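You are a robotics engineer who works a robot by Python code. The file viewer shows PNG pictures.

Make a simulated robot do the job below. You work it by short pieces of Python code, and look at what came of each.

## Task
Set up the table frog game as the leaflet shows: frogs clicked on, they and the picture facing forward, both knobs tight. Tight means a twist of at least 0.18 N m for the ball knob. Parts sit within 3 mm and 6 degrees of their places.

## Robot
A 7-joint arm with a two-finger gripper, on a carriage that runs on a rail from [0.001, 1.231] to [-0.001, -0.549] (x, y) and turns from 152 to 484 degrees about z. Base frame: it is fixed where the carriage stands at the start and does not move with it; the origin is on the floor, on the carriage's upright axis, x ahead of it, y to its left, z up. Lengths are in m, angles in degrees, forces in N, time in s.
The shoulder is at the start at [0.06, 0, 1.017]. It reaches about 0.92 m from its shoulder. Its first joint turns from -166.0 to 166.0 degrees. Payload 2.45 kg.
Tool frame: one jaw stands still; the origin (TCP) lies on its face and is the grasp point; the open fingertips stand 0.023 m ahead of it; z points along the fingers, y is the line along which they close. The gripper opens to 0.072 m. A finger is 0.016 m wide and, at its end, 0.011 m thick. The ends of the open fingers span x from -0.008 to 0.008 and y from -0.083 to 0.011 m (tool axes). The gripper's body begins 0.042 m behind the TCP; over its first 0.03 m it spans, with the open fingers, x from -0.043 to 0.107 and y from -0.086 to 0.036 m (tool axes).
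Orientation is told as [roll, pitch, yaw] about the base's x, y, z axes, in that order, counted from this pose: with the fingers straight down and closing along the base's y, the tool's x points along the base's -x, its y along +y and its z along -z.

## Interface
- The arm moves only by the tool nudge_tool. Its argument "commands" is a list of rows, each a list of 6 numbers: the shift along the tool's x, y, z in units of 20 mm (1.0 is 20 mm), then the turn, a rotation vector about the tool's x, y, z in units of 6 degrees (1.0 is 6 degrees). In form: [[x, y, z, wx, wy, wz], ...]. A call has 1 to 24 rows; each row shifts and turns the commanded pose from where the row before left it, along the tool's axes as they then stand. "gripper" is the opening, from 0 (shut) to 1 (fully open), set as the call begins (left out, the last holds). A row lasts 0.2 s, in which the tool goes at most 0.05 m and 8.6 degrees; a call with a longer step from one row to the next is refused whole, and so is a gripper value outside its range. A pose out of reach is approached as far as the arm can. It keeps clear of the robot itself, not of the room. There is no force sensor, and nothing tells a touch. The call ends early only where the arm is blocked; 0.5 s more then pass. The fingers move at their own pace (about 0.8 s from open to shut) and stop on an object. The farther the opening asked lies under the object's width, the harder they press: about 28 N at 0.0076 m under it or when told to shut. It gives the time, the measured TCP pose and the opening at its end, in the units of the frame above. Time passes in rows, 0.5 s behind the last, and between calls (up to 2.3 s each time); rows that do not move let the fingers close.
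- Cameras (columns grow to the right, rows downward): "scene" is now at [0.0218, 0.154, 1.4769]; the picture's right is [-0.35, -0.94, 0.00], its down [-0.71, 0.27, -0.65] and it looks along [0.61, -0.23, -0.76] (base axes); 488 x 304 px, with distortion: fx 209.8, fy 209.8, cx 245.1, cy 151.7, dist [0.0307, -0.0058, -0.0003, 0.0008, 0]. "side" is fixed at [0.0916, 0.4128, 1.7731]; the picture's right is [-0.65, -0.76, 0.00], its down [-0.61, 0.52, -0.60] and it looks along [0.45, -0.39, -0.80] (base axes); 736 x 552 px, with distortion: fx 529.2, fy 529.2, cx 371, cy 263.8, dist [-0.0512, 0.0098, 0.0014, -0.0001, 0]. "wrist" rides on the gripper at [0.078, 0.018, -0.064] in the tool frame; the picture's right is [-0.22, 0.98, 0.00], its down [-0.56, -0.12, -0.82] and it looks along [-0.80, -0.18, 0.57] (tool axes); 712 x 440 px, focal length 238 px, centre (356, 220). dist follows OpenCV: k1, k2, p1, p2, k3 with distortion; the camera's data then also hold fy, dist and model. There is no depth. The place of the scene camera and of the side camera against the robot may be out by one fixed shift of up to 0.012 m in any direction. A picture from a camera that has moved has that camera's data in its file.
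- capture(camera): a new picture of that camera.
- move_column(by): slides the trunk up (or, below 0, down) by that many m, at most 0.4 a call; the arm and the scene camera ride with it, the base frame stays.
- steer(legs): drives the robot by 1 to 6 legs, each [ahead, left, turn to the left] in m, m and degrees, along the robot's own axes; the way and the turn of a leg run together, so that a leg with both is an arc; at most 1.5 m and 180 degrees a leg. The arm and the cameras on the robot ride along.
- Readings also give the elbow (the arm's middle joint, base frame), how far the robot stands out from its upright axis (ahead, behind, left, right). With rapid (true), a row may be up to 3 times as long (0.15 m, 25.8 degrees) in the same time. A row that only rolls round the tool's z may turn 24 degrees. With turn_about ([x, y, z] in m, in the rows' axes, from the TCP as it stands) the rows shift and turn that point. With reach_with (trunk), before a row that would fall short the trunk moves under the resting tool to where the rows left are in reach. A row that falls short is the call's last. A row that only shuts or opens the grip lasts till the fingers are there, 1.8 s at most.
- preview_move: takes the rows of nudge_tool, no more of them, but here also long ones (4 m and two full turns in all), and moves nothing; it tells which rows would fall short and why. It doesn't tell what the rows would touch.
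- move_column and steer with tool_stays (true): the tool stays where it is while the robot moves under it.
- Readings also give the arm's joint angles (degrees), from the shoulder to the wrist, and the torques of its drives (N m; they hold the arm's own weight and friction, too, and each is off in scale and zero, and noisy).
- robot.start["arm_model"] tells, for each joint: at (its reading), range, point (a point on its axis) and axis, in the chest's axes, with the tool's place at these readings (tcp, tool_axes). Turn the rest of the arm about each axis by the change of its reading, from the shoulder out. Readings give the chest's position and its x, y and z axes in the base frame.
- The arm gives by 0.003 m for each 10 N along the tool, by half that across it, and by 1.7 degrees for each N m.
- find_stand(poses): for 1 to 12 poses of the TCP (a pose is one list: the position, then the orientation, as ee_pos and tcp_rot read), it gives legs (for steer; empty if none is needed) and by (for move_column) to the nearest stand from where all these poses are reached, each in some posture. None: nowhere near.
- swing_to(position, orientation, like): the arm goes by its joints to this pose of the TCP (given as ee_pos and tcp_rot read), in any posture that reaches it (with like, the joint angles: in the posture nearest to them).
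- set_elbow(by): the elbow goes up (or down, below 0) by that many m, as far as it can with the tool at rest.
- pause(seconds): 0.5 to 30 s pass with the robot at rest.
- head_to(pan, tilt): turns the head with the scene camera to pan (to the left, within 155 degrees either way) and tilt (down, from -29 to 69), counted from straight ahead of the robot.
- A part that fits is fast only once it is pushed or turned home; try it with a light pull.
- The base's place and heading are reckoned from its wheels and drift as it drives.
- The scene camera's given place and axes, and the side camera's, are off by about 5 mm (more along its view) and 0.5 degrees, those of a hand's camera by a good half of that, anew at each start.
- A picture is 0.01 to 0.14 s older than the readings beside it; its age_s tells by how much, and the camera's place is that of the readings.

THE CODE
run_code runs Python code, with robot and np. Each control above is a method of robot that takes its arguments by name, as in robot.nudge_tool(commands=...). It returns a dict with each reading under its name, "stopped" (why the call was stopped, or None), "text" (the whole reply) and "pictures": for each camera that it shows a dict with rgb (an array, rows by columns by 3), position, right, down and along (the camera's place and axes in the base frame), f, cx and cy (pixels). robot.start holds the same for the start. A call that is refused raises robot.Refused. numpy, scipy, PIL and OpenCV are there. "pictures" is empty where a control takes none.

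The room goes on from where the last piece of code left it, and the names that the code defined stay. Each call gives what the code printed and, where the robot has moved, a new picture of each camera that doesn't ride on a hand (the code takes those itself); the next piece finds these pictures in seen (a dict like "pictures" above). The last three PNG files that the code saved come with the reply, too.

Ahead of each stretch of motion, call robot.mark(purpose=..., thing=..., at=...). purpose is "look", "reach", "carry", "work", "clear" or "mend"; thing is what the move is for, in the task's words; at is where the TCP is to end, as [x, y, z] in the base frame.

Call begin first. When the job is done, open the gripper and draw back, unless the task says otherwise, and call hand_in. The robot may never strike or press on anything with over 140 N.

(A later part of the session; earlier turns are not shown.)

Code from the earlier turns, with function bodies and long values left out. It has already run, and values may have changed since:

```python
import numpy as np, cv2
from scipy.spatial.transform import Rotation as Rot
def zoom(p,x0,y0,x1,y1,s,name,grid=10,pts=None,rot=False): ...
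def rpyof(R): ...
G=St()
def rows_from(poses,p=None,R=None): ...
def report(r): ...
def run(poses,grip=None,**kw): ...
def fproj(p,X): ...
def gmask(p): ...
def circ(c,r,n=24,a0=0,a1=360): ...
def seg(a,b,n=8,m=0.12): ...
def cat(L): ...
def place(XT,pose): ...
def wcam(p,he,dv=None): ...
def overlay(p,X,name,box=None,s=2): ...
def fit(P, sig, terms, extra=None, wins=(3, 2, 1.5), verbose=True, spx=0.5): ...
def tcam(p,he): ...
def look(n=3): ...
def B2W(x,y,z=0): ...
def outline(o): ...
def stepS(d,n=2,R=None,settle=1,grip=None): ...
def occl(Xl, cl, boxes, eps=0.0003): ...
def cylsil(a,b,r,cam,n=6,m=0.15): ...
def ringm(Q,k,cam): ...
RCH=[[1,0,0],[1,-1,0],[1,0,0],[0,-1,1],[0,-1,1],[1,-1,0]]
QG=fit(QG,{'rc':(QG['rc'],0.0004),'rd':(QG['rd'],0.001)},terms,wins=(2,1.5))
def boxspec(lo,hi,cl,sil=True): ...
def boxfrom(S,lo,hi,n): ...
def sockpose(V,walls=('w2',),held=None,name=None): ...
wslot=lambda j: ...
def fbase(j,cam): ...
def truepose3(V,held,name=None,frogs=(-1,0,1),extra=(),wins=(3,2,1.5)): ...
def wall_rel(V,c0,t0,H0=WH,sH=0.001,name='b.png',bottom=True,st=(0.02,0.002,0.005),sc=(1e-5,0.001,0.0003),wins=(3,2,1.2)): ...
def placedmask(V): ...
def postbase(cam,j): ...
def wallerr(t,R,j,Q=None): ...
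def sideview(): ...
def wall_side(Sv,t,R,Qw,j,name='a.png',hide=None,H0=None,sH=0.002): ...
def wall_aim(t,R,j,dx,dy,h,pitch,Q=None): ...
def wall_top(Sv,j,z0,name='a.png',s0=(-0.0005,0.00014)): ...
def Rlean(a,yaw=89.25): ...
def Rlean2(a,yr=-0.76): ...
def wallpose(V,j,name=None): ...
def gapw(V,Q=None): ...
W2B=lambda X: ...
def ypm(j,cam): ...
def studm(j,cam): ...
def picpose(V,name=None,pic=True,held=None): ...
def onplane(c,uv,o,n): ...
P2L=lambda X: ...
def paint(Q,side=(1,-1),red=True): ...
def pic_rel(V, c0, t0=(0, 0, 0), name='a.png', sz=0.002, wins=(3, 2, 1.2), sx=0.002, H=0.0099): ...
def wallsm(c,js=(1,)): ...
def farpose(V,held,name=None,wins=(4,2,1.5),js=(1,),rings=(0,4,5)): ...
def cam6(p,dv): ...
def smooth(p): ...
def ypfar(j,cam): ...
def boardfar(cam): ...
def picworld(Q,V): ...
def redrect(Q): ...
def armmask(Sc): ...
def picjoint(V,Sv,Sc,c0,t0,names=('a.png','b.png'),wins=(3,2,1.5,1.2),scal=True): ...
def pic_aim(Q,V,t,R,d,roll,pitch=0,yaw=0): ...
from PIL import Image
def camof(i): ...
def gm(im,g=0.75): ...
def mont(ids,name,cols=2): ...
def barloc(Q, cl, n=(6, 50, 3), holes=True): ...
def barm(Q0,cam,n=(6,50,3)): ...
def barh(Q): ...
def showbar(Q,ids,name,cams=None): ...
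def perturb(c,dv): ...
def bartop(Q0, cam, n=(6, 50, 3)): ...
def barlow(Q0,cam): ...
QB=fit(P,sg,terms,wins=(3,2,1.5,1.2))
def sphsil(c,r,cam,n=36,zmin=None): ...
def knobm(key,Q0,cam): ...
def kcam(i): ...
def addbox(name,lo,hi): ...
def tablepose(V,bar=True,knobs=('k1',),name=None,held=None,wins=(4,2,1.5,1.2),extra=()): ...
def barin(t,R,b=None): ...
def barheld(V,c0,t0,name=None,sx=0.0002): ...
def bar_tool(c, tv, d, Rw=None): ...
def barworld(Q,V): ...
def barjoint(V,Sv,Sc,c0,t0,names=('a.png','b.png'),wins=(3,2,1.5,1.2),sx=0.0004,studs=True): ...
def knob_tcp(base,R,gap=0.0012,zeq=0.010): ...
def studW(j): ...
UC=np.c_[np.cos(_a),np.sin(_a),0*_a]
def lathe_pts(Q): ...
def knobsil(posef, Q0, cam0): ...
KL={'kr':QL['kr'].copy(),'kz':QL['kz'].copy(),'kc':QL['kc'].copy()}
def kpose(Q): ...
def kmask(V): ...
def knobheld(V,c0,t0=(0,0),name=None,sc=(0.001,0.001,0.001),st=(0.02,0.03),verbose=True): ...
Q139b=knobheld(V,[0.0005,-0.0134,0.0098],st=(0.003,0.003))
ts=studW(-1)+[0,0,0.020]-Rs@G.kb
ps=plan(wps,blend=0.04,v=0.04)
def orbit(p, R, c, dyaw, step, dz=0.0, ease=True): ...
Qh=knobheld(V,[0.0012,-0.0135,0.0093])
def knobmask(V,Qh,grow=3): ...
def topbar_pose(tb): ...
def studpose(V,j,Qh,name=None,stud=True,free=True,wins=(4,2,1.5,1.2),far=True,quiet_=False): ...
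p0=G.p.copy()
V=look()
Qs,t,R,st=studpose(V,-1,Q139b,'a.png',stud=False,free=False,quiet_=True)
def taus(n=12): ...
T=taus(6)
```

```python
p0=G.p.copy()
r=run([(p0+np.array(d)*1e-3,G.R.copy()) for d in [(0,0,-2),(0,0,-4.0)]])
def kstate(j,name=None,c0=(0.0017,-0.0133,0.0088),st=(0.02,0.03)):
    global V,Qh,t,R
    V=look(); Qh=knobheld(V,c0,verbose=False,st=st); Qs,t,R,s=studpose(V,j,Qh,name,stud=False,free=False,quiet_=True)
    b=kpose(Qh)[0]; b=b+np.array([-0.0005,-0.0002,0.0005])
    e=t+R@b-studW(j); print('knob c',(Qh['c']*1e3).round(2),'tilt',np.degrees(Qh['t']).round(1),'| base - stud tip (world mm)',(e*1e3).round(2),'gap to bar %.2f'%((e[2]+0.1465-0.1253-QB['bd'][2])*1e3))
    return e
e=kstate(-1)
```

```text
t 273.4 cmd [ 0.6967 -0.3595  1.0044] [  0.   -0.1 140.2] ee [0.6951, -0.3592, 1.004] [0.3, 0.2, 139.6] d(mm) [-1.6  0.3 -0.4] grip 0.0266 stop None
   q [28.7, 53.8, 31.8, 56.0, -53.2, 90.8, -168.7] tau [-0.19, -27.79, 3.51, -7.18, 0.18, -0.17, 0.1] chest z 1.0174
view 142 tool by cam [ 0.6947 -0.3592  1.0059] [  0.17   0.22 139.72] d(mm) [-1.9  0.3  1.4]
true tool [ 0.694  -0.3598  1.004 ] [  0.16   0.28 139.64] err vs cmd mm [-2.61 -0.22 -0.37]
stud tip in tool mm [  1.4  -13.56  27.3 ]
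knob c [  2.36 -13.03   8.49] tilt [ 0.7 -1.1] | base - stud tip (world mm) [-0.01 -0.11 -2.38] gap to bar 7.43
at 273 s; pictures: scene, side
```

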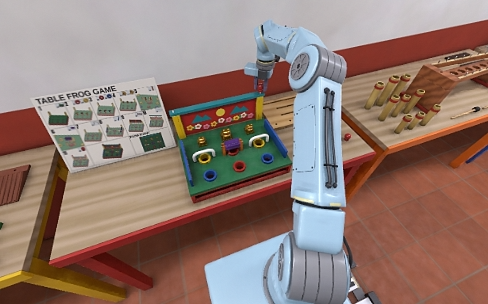

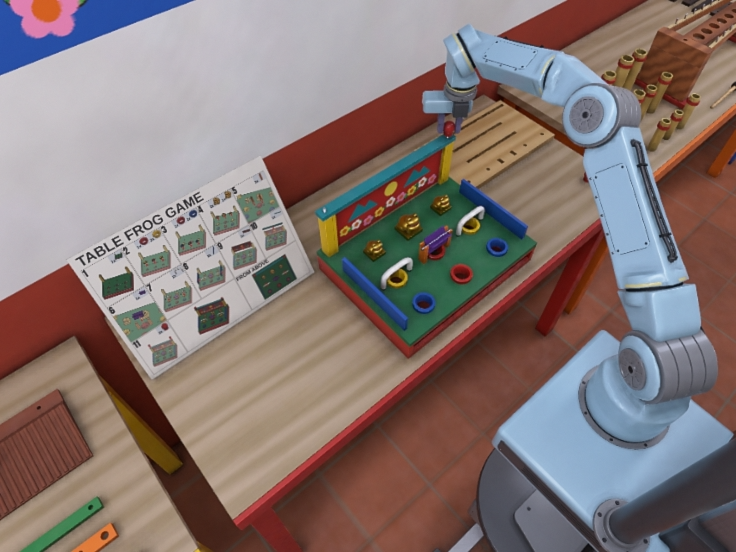

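```python
r=stepS([0.0001,0,-0.0025],n=1,settle=0)
e=kstate(-1)
```

```text
t 273.9 cmd [ 0.6968 -0.3595  1.0019] [  0.   -0.1 140.2] ee [0.6959, -0.3602, 1.0025] [0.3, 0.1, 139.7] d(mm) [-0.9 -0.7  0.6] grip 0.0266 stop None
   q [28.7, 53.9, 31.9, 56.2, -53.1, 90.5, -168.5] tau [-0.49, -27.97, 2.83, -8.09, 0.05, -0.19, 0.18] chest z 1.0173
view 143 tool by cam [ 0.6951 -0.3604  1.0024] [  0.07   0.13 139.77] d(mm) [-1.7 -0.9  0.5]
true tool [ 0.694  -0.3598  1.0017] [  0.12   0.22 139.69] err vs cmd mm [-2.78 -0.27 -0.16]
stud tip in tool mm [  1.47 -13.63  25.02]
knob c [  2.37 -13.03   8.57] tilt [ 0.8 -1.4] | base - stud tip (world mm) [-0.16 -0.04 -4.75] gap to bar 5.06
at 274 s; pictures: scene, side
```

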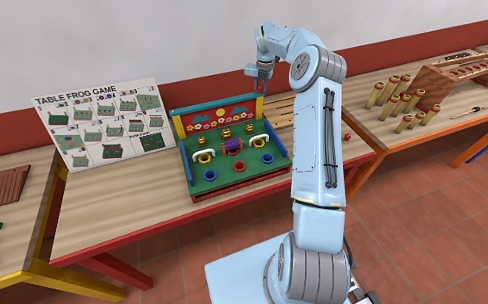

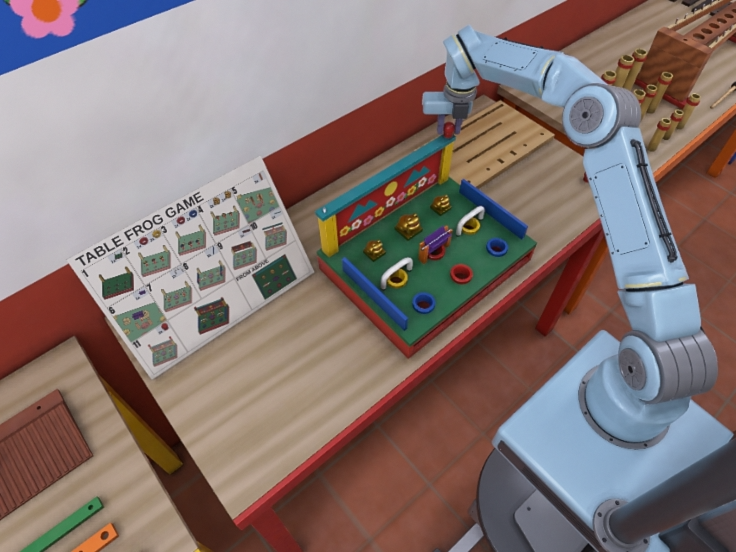

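```python
r=stepS([0.0001,0,-0.0025],n=1,settle=0)
e=kstate(-1)
```

```text
t 274.3 cmd [ 0.6969 -0.3595  0.9994] [  0.   -0.1 140.2] ee [0.6959, -0.3602, 1.0025] [0.2, 0.2, 139.7] d(mm) [-1.  -0.7  3.1] grip 0.0266 stop None
   q [28.8, 54.0, 31.9, 56.3, -53.1, 90.3, -168.4] tau [-0.39, -25.05, 2.44, -6.17, 0.09, -0.13, 0.16] chest z 1.0174
view 144 tool by cam [ 0.6951 -0.3604  1.0024] [ -0.04   0.22 139.77] d(mm) [-1.7 -0.8  3. ]
true tool [ 0.6939 -0.3598  1.0016] [  0.03   0.29 139.68] err vs cmd mm [-2.92 -0.24  2.2 ]
stud tip in tool mm [  1.49 -13.59  24.9 ]
knob c [  2.6  -12.88   8.4 ] tilt [ 1.  -1.9] | base - stud tip (world mm) [-0.15 -0.09 -4.68] gap to bar 5.13
at 274 s; pictures: scene, side
```

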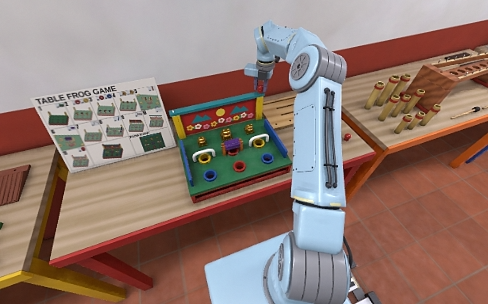

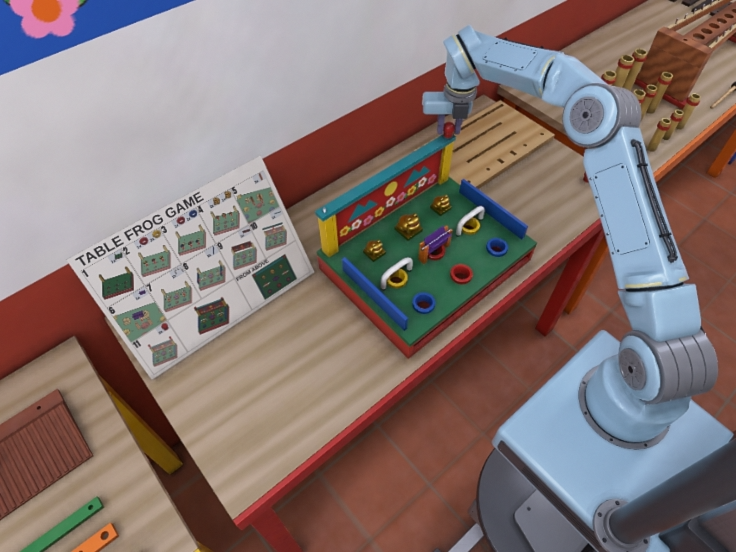

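```python
rowsA=[];rowsb=[]
for p,R_,r_ in G.log:
    d=(np.array(r_['ee_pos'])-p)*1e3; y=rpyof(R_)[2]; cy=r_['robot x, y, heading'][1]
    if abs(d[2])<2.5 and np.abs(d[:2]).max()<5 and R_[2,2]<-0.99:
        rowsA.append((p,R_,d,cy,r_['joint angles'][6],r_['joint torques'][6],(r_['tcp_rot'][2]-y+180)%360-180))
print(len(rowsA))
cys=sorted(set(round(a[3],2) for a in rowsA)); print(cys)
A=[];b=[]
for p,R_,d,cy,q7,t7,dy in rowsA:
    oh=[1.0*(round(cy,2)==c) for c in cys]; rel=p-[0.6,cy,0.85]
    for k in range(2):
        row=[0]*(2*(2*len(cys)+3)); n=2*len(cys)+3; row[k*n:(k+1)*n]=oh+[o*(rel[1] if k==0 else rel[0]) for o in oh]+list(rel); A.append(row+list(R_[k,:2])); b.append(d[k])
A=np.array(A);b=np.array(b); x=np.linalg.solve(A.T@A+1e-3*np.eye(A.shape[1]),A.T@b); print('tool-fixed offset mm',x[-2:].round(2),'rms',np.std(A@x-b).round(2))
import collections
D=collections.defaultdict(list)
for p,R_,d,cy,q7,t7,dy in rowsA: D[int(round(rpyof(R_)[2]/30)*30)].append((t7,dy))
for k in sorted(D): v=np.array(D[k]); print(k,len(v),v.mean(0).round(3),v.std(0).round(3))
```

```text
149
[-0.55, -0.45, -0.18, -0.0]
tool-fixed offset mm [-0. -0.] rms 0.79
-180 4 [ 0.098 -0.05 ] [0.059 0.1  ]
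-150 3 [0.09  0.018] [0.037 0.   ]
-90 4 [ 0.108 -0.065] [0.015 0.043]
-60 3 [0.087 0.033] [0.039 0.236]
-30 3 [ 0.073 -0.092] [0.042 0.   ]
0 79 [ 0.091 -0.157] [0.037 0.107]
90 47 [ 0.103 -0.194] [0.037 0.167]
150 4 [ 0.12 -0.55] [0.035 0.05 ]
180 2 [ 0.1   -0.156] [0.04 0.05]
at 274 s; pictures: none, as the robot has not moved
```

```python
def screw(deg,c,step=15,dz=0.0,grip=None,ease=True,**kw):
    n=int(np.ceil(abs(deg)/step-1e-9)); w=np.ones(n)
    if ease and n>3: w=np.ones(n+1); w[0]=w[-1]=0.5
    w=w/w.sum(); rows=[[0.0,0.0,float(dz*u/0.02),0.0,0.0,float(deg*u/6)] for u in w]
    a=dict(commands=rows,turn_about=[float(x) for x in c],**kw)
    if grip is not None: a['gripper']=float(np.clip(grip/0.072,0,1))
    r=robot.nudge_tool(**a)
    C=G.p+G.R@np.array(c)+G.R@[0,0,dz]; G.R=G.R@Rot.from_euler('z',deg,degrees=True).as_matrix(); G.p=C-G.R@np.array(c); report(r)
    if r['stopped'] or 'short' in r['text']: print(r['text'])
    return r
robot.mark(purpose='work',thing='ball knob',at=(G.p-[0,0,0.003]).tolist())
G.cax=np.array([0.0015,-0.0135,0.0])
r=screw(120,G.cax,step=15)
e=kstate(-1,'a.png')
```

```text
Traceback (most recent call last):
  File "code217", line 13, in <module>
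    r=screw(120,G.cax,step=15)
  File "code217", line 7, in screw
    r=robot.nudge_tool(**a)
Refused: row 2 steps farther than a row can; nothing moved
at 274 s; pictures: scene, side
```

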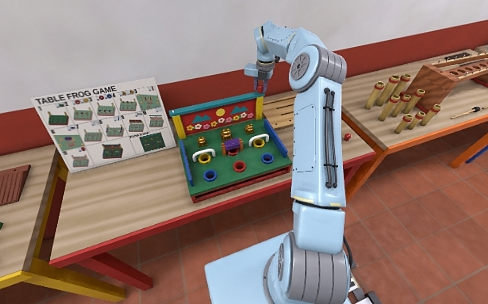

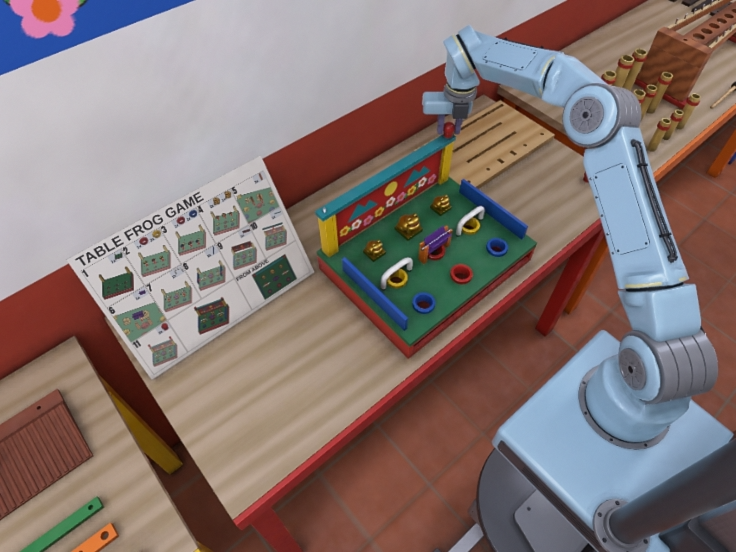

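```python
r=screw(120,G.cax,step=8.5)
e=kstate(-1,'a.png')
```

```text
t 277.8 cmd [ 0.7034 -0.3369  0.9994] [ 0.1  0.  20.2] ee [0.7014, -0.3374, 1.0025] [-0.2, 0.0, 20.0] d(mm) [-2.  -0.5  3.1] grip 0.0266 stop None
   q [19.5, 51.6, 14.0, 56.0, -37.3, 87.6, -53.2] tau [-2.04, -26.04, 1.39, -8.13, 0.26, -0.75, 0.02] chest z 1.0145
view 145 tool by cam [ 0.6995 -0.3368  1.0021] [-0.39  0.17 20.09] d(mm) [-3.9  0.1  2.7]
true tool [ 0.7006 -0.3373  1.0007] [-0.29  0.13 20.03] err vs cmd mm [-2.75 -0.32  1.24]
stud tip in tool mm [  1.36 -13.42  24.03]
knob c [  2.49 -12.96   8.26] tilt [ 0.3 -0.9] | base - stud tip (world mm) [-0.34 -0.01 -5.43] gap to bar 4.38
at 278 s; pictures: scene, side, a.png, za.png
```

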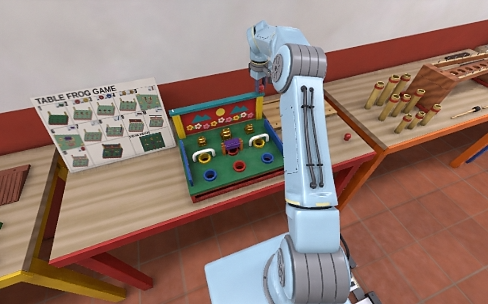

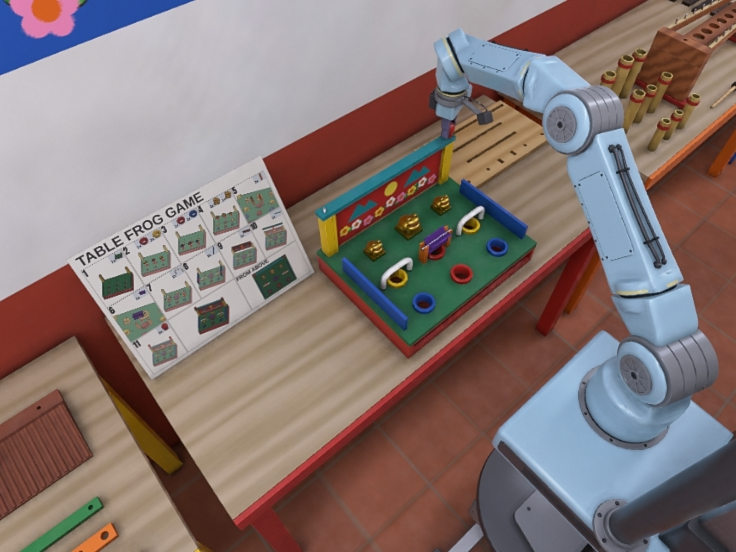

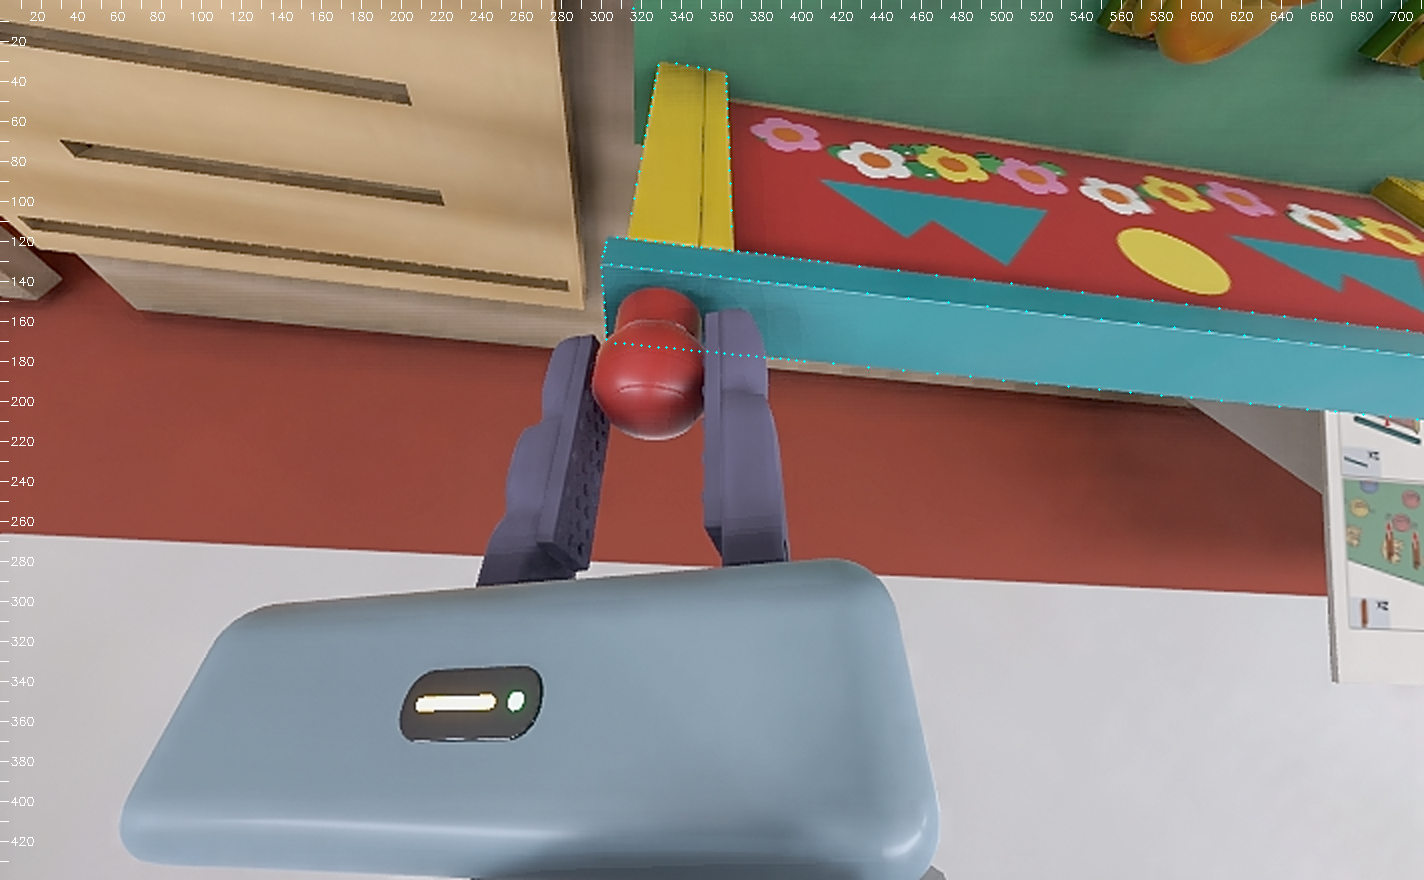

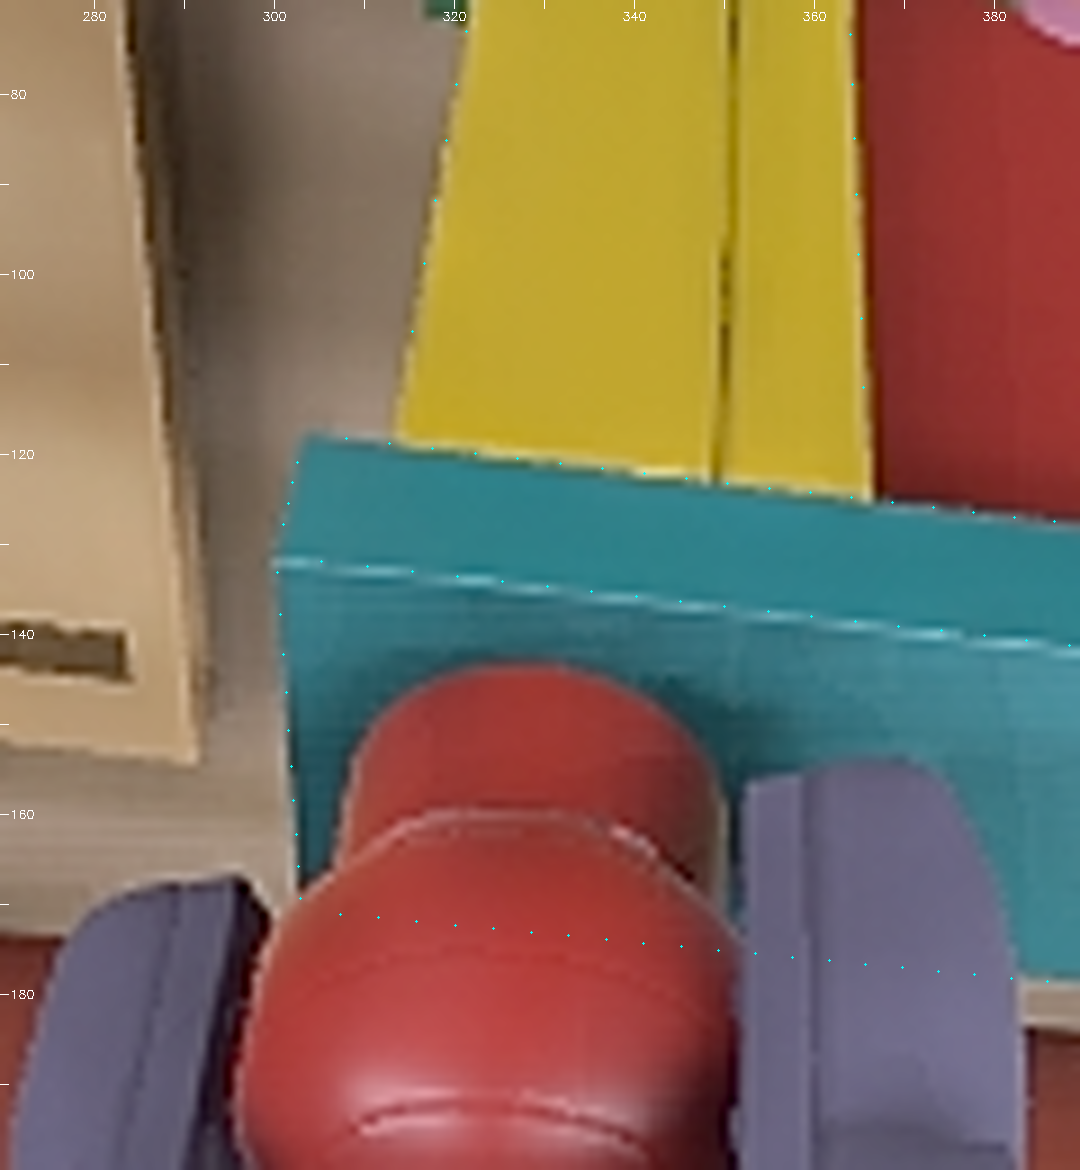

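```python
r=screw(195,G.cax,step=8.5,dz=0.0011)
e=kstate(-1,'a.png')
```

```text
t 282.9 cmd [ 0.7064 -0.3637  0.9983] [  -0.1   -0.1 -174.8] ee [0.7047, -0.3642, 1.0022] [-0.2, 0.1, -175.5] d(mm) [-1.7 -0.5  3.9] grip 0.0266 stop None
   q [5.3, 55.2, -26.6, 51.9, -5.1, 91.9, 121.3] tau [-0.69, -26.05, -3.28, -7.96, 0.25, 0.03, 0.14] chest z 1.0164
view 146 tool by cam [ 0.7033 -0.3635  1.0016] [  -0.15    0.08 -175.26] d(mm) [-3.1  0.2  3.4]
true tool [ 0.7035 -0.3633  0.9999] [   0.04   -0.46 -175.23] err vs cmd mm [-2.92  0.37  1.65]
stud tip in tool mm [  1.75 -12.8   23.21]
knob c [  2.11 -13.07   8.53] tilt [ 0.2 -0.3] | base - stud tip (world mm) [-0.33  0.49 -6.52] gap to bar 3.29
at 283 s; pictures: scene, side, a.png, za.png
```

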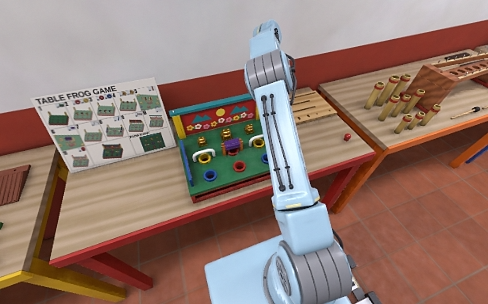

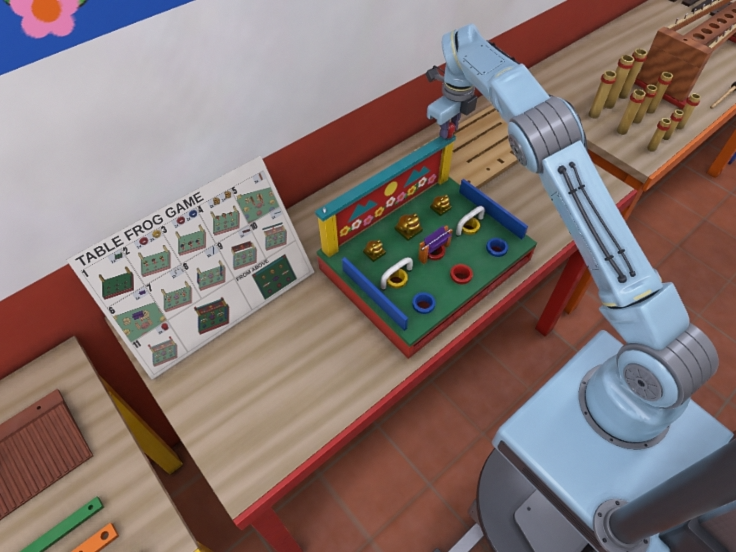

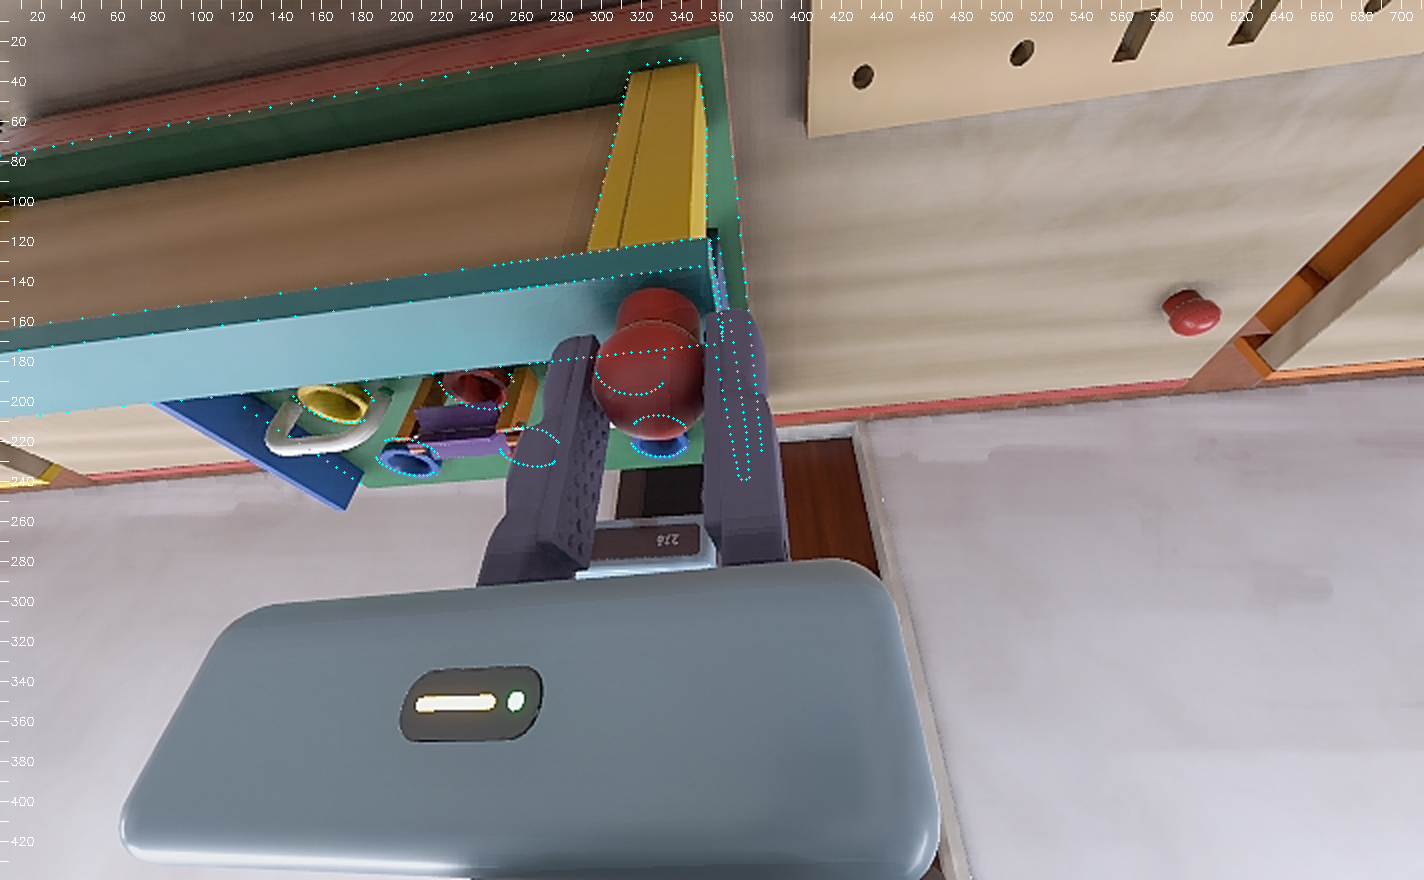

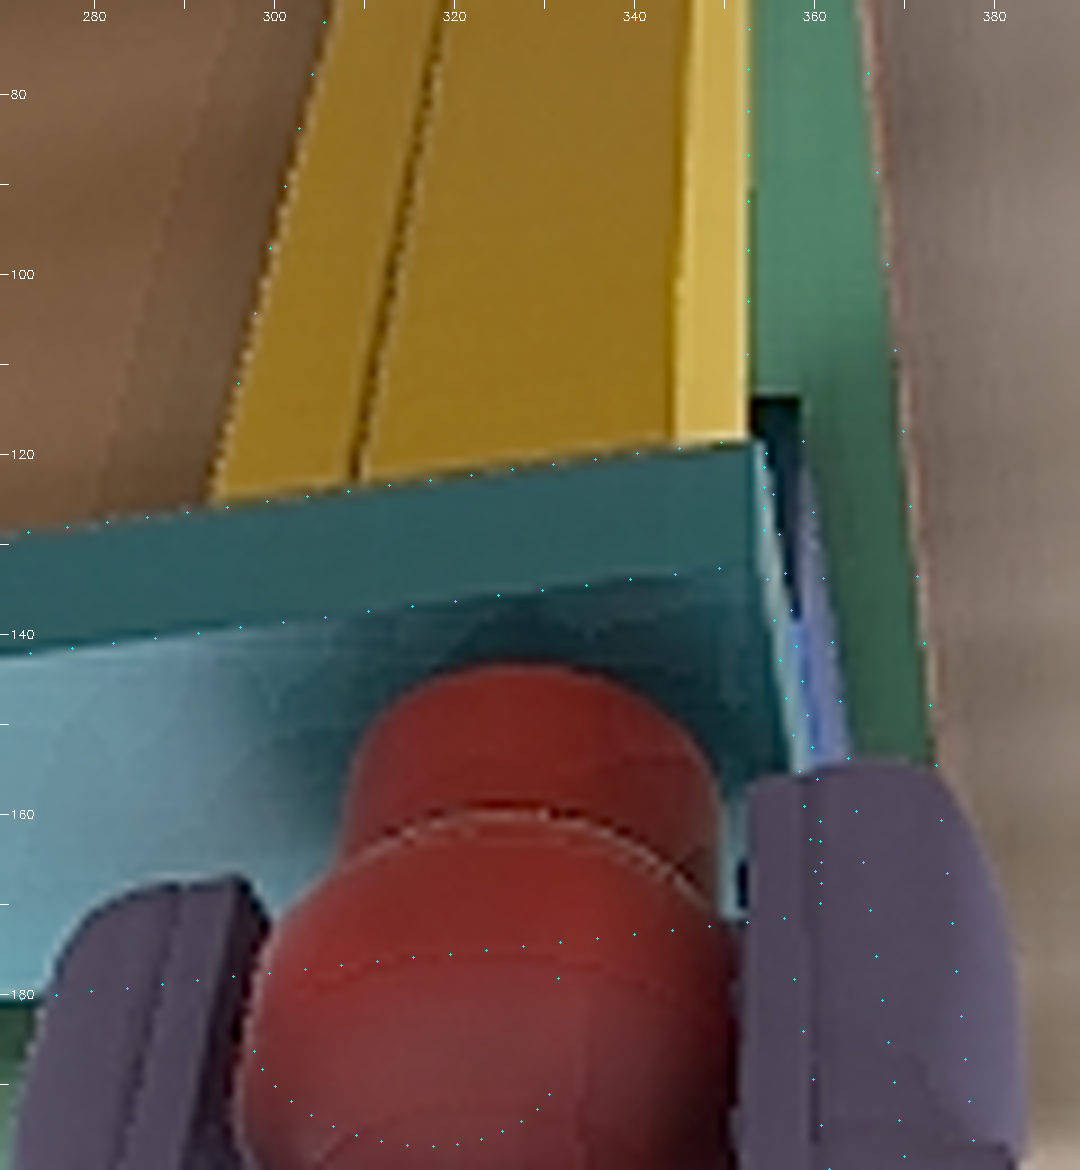

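```python
for i in (144,145,146):
    Vi=G.views[i]; Qi=knobheld(Vi,(0.0017,-0.0133,0.0088),verbose=False,st=(0.005,0.005)); print(i,(Qi['c']*1e3).round(2))
    Qs,t_,R_,s=studpose(Vi,-1,Qi,'a.png' if i==146 else None,stud=False,free=True,wins=(6,4,3,2,1.5,1.2))
```

```text
144 [  1.85 -13.29   8.88]
bar n77 0.17 | yp n37 0.25 | wall n56 0.11 | outl n32 0.11 | r0 n6 0.09 | r1 n0 0.00 | r2 n23 0.24 | r3 n29 0.17 | r4 n0 0.00 | r5 n13 0.24
   v [-1.1   0.7  -0.46 -0.1  -0.32 -2.05] +- [0.18 0.24 0.38 1.47 1.26 0.69]
   tb [ 0.04  0.16 -0.02  0.89] +- [0.24 0.28 0.19 0.96]
   sr [ 2.88  2.05 -0.14] +- [0.3 0.3 0.3]
true tool [ 0.6943 -0.3599  1.0011] [  0.06   0.16 139.71] err vs cmd mm [-12.11   3.86   2.79]
stud tip in tool mm [  1.26 -13.44  24.37]
145 [  2.14 -13.12   8.5 ]
bar n111 0.15 | yp n34 0.16 | wall n0 0.00 | outl n0 0.00 | r0 n0 0.00 | r1 n0 0.00 | r2 n0 0.00 | r3 n0 0.00 | r4 n0 0.00 | r5 n0 0.00
   v [-0.26  0.08 -0.78 -0.25 -0.37 -0.11] +- [0.33 0.17 0.38 1.49 1.94 1.81]
   tb [-0.2   0.25 -0.06 -0.82] +- [0.39 0.14 0.2  1.83]
   sr [ 2.88  2.05 -0.14] +- [0.3 0.3 0.3]
true tool [ 0.7005 -0.3375  1.0006] [-0.24  0.06 20.07] err vs cmd mm [-5.88 26.24  2.36]
stud tip in tool mm [  1.19 -13.3   24.  ]
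146 [  2.   -13.12   8.6 ]
bar n103 0.20 | yp n29 0.19 | wall n4 0.34 | outl n24 0.50 | r0 n8 0.46 | r1 n0 0.00 | r2 n0 0.00 | r3 n14 0.75 | r4 n1 0.72 | r5 n0 0.00
   v [-0.58  0.51 -0.58 -0.96  2.7   3.49] +- [0.32 0.22 0.42 1.4  1.54 0.98]
   tb [-1.12  0.28 -0.04  5.  ] +- [0.31 0.21 0.19 1.46]
   sr [ 2.88  2.05 -0.14] +- [0.3 0.3 0.3]
true tool [ 0.7036 -0.3638  1.0003] [  -0.11   -0.1  -175.06] err vs cmd mm [-2.8  -0.07  1.97]
stud tip in tool mm [  1.56 -13.18  23.57]
at 283 s; pictures: a.png, za.png
```

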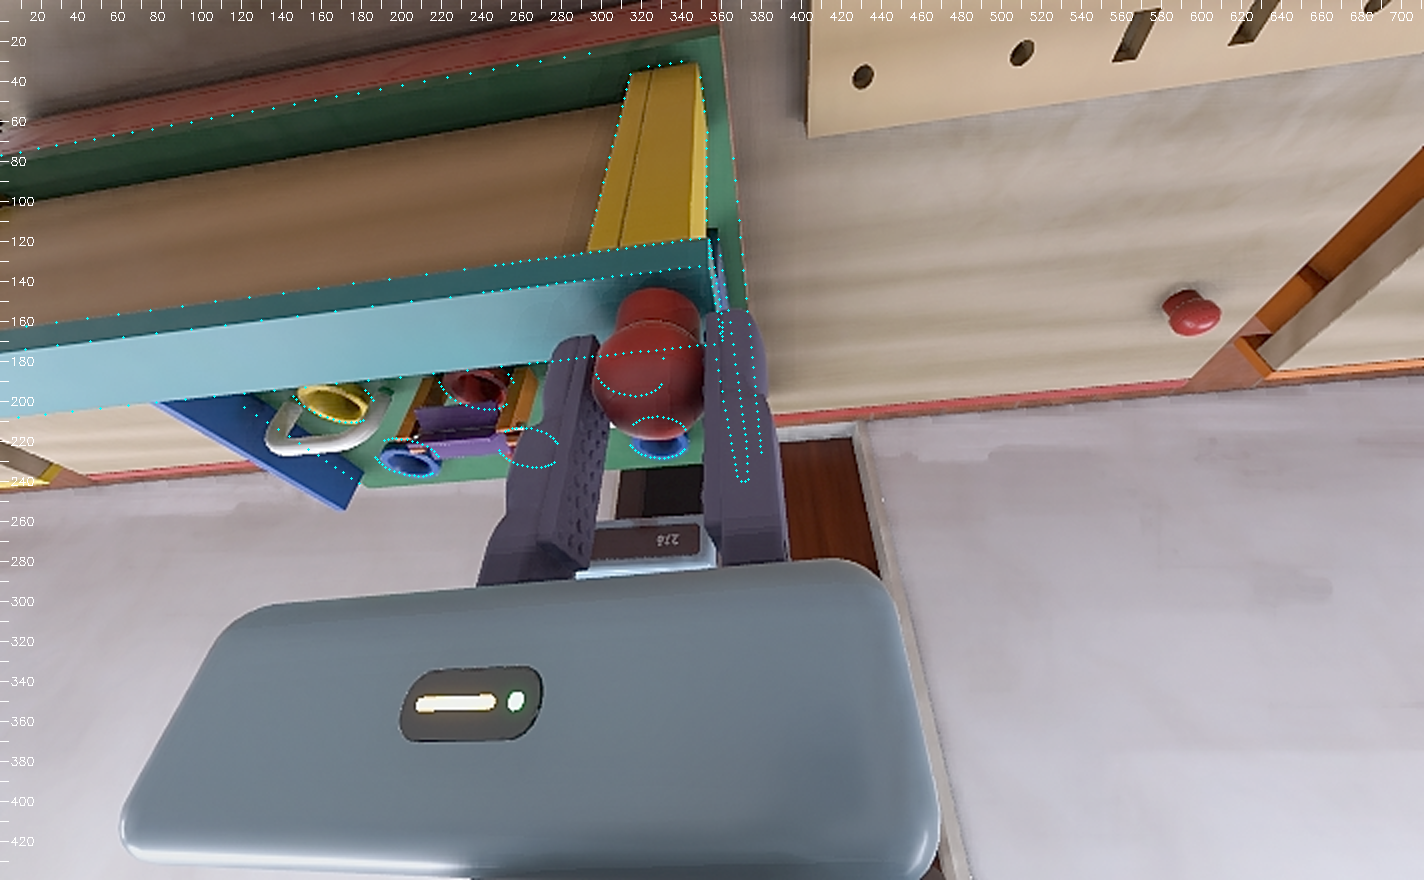

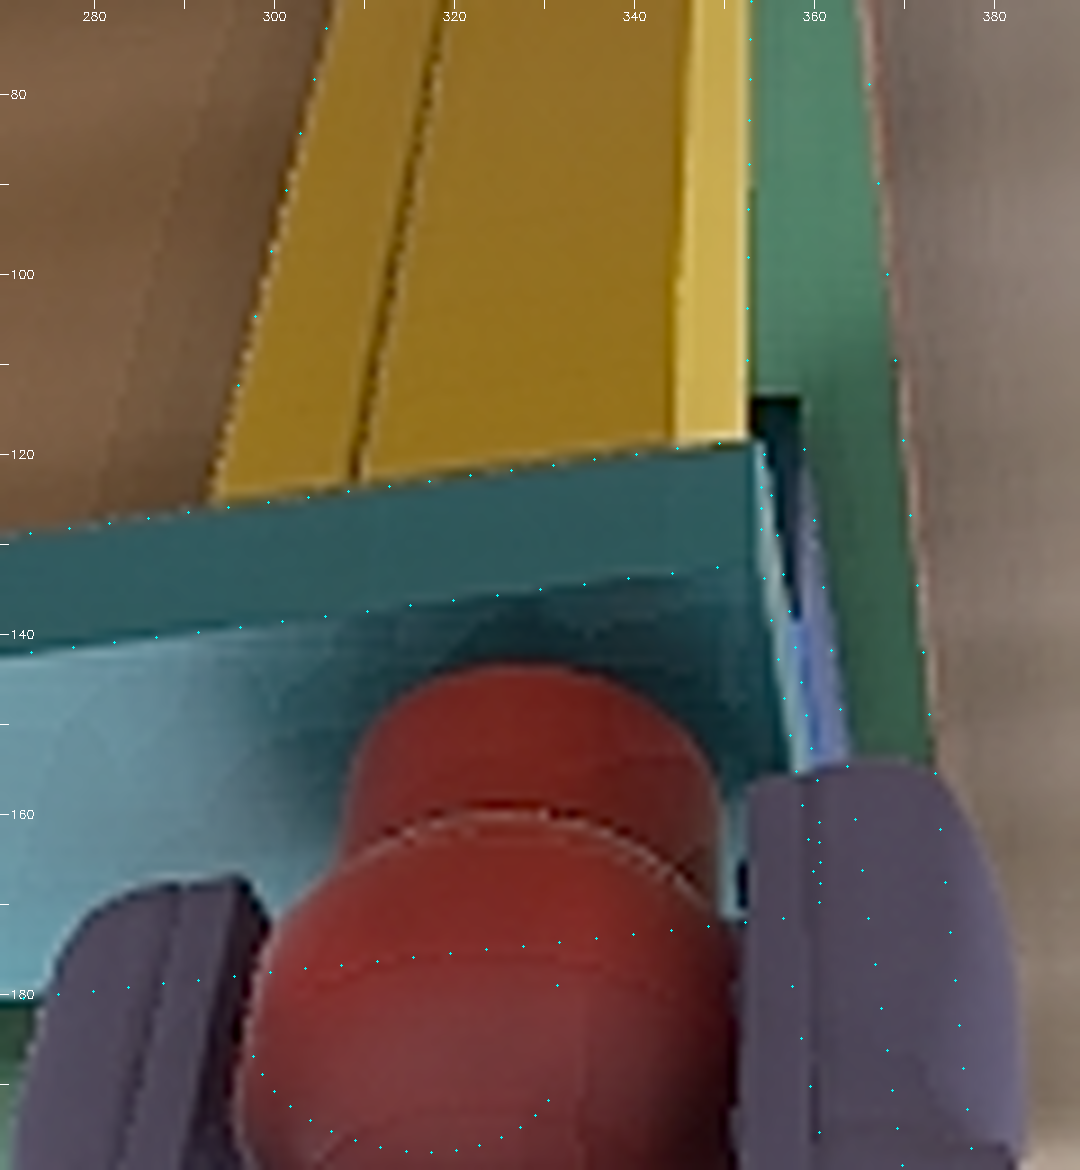

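```python
print(G.r["joints allow a turn about the tool's z of"])
for dd in (45,55,65,80):
    ps=orbit(G.p,G.R,G.cax,dd,8.5,ease=False); print(dd,robot.preview_move(commands=rows_from(ps))['text'][:150])
ps=orbit(G.p,G.R,G.cax,-315,15,ease=False); print(robot.preview_move(commands=rows_from(ps))['text'][:300])
```

```text
[110.0, -320.0]
45 every row is in reach
55 every row is in reach
65 every row is in reach
80 every row is in reach
every row is in reach
at 283 s; pictures: scene, side
```

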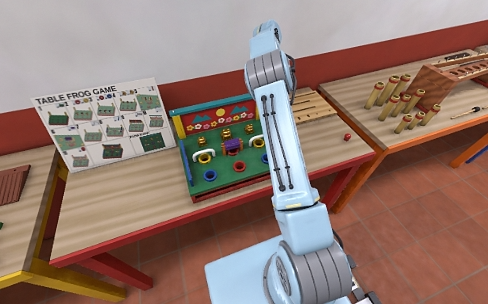

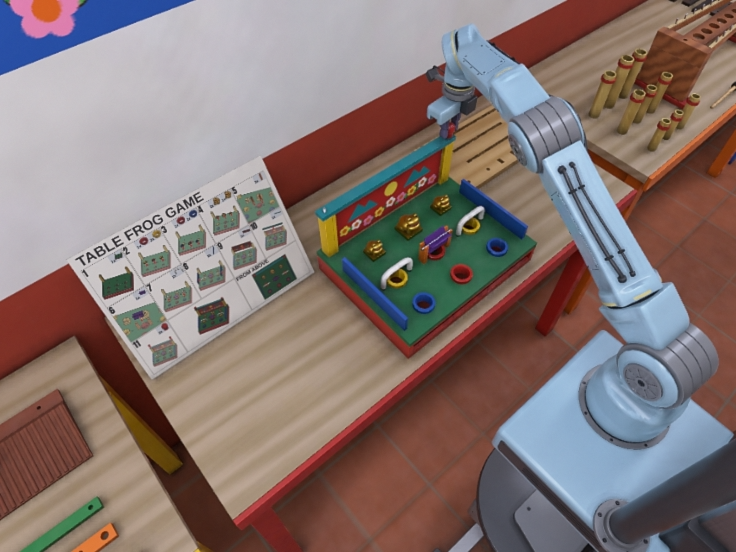

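```python
r=screw(45,G.cax,step=8.5,dz=0.0)
e=kstate(-1,st=(0.005,0.005))
a=zoom(gm(G.views[144]['rgb']),285,90,385,200,7,'a.png'); b=zoom(gm(V['rgb']),285,90,385,200,7,'a.png'); Image.fromarray(np.hstack([a,b])).save('a.png')
Qs,t_,R_,s=studpose(V,-1,Qh,None,stud=False,free=True,wins=(4,3,2,1.5,1.2))
```

```text
t 284.5 cmd [ 0.6969 -0.3595  0.9983] [  0.   -0.1 140.2] ee [0.6952, -0.3592, 1.0016] [-0.3, 0.4, 139.7] d(mm) [-1.7  0.3  3.3] grip 0.0266 stop None
   q [-0.2, 55.2, -38.4, 56.7, 4.6, 91.4, 160.7] tau [-1.97, -25.84, -3.85, -6.4, 0.59, 0.13, 0.03] chest z 1.0164
view 147 tool by cam [ 0.695  -0.3587  1.0025] [ -0.31   0.34 139.94] d(mm) [-1.9  0.9  4.2]
true tool [ 0.694  -0.3598  1.0005] [ -0.26   0.43 140.05] err vs cmd mm [-2.9  -0.27  2.19]
stud tip in tool mm [  1.49 -13.47  23.87]
knob c [  1.8  -13.22   8.81] tilt [-0.1 -0.2] | base - stud tip (world mm) [-0.21  0.09 -6.14] gap to bar 3.66
bar n76 0.18 | yp n37 0.25 | wall n56 0.16 | outl n31 0.10 | r0 n7 0.08 | r1 n0 0.00 | r2 n26 0.23 | r3 n30 0.16 | r4 n0 0.00 | r5 n13 0.31
   v [-0.76 -0.18 -0.9  -1.16 -0.2   3.26] +- [0.18 0.24 0.38 1.45 1.26 0.69]
   tb [ 0.11  0.26 -0.03  0.36] +- [0.24 0.28 0.19 0.95]
   sr [ 2.88  2.05 -0.14] +- [0.3 0.3 0.3]
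true tool [ 0.6943 -0.3598  1.    ] [ -0.2    0.33 140.08] err vs cmd mm [-2.56 -0.24  1.73]
stud tip in tool mm [  1.3  -13.26  23.39]
at 284 s; pictures: scene, side, a.png
```

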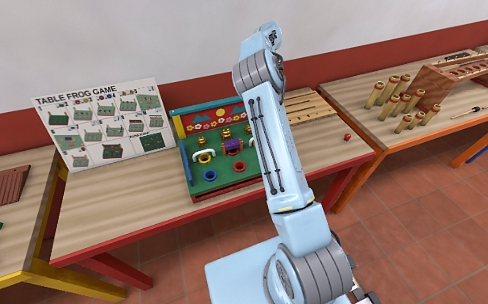

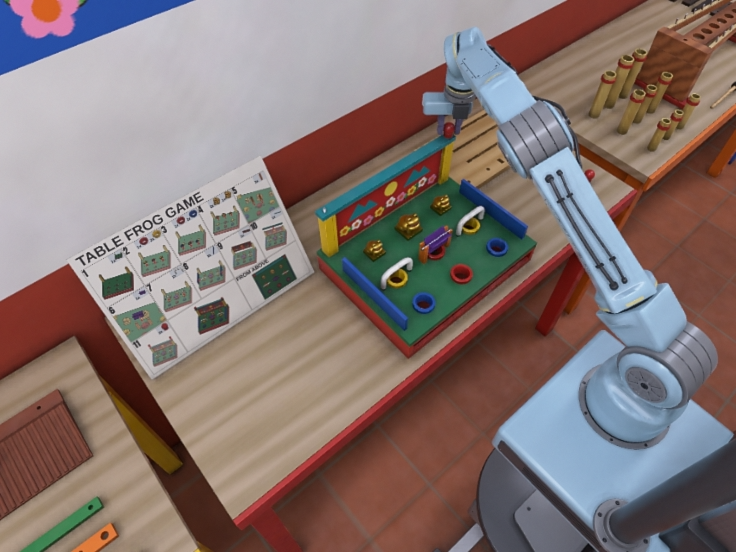

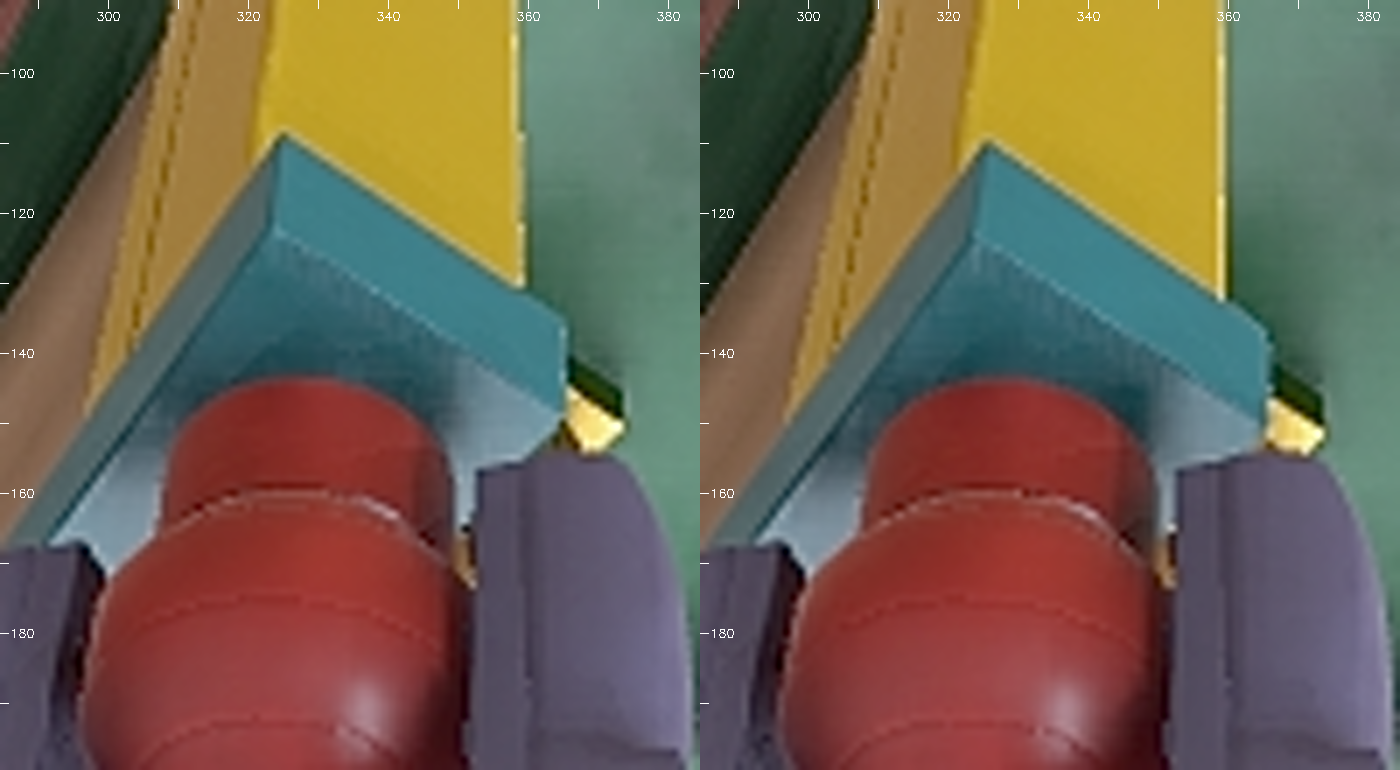

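```python
def rewind(deg,zup,gap=0.0028,g=0.034,step=15,recentre=np.zeros(3)):
    # let go, turn the wrist back around the knob, bring the fixed jaw up to it again
    C=G.p+G.R@G.cax+[0,0,zup]+recentre; c2=np.array([0,-(0.0137+gap),0]); c1=np.array([0,-0.0137,0])
    r=run([(G.p+[0,0,zup],G.R.copy()),(C-G.R@c2,G.R.copy())],g)
    n=int(np.ceil(deg/step)); ps=[]
    for i in range(n):
        Rr=G.R@Rot.from_euler('z',-deg*(i+1)/n,degrees=True).as_matrix(); cc=c2 if i<n-1 else c1+[0,-0.0004,0]; ps.append((C-Rr@cc,Rr))
    r=run(ps,rapid=True); G.cax=c1+[0,-0.0004,0]; return r
r=rewind(360,0.0018,recentre=np.array([-0.0003,0,0]))
V=look(); Qh=knobheld(V,(0.0,-0.0141,0.0090),st=(0.005,0.005)); Qs,t,R,s=studpose(V,-1,Qh,'a.png',stud=False,free=True,quiet_=True)
```

```text
t 285.4 cmd [ 0.6958 -0.3628  1.0001] [  0.   -0.1 140.2] ee [0.6943, -0.3624, 1.0019] [0.0, -0.1, 139.9] d(mm) [-1.5  0.4  1.8] grip 0.0338 stop None
   q [0.4, 55.5, -38.4, 56.0, 4.0, 92.6, 160.2] tau [-0.43, -28.0, -5.13, -7.25, 0.16, -0.03, 0.03] chest z 1.0164
t 290.7 cmd [ 0.6973 -0.361   1.0001] [  0.   -0.1 140.2] ee [0.6954, -0.3604, 1.0017] [0.1, 0.2, 140.0] d(mm) [-1.9  0.6  1.6] grip 0.0338 stop None
   q [29.5, 54.5, 33.9, 55.8, -55.2, 91.2, -168.5] tau [-0.6, -28.43, 3.55, -7.07, 0.36, -0.12, 0.15] chest z 1.0161
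view 148 tool by cam [ 0.6958 -0.3601  1.0022] [  0.06   0.28 140.11] d(mm) [-1.6  0.9  2.1]
knob n41 0.12
   c [  0.28 -13.88   9.89] +- [0.16 0.1  0.16]
   t [ 3.28 -0.7 ] +- [3.71 4.52]
base in tool mm [  0.27 -13.95  30.59] tilt deg [ 0.19 -0.04]
true tool [ 0.695  -0.3612  1.0011] [  0.15   0.19 140.06] err vs cmd mm [-2.31 -0.19  0.96]
stud tip in tool mm [ -0.08 -13.99  24.32]
at 291 s; pictures: scene, side, a.png, za.png
```

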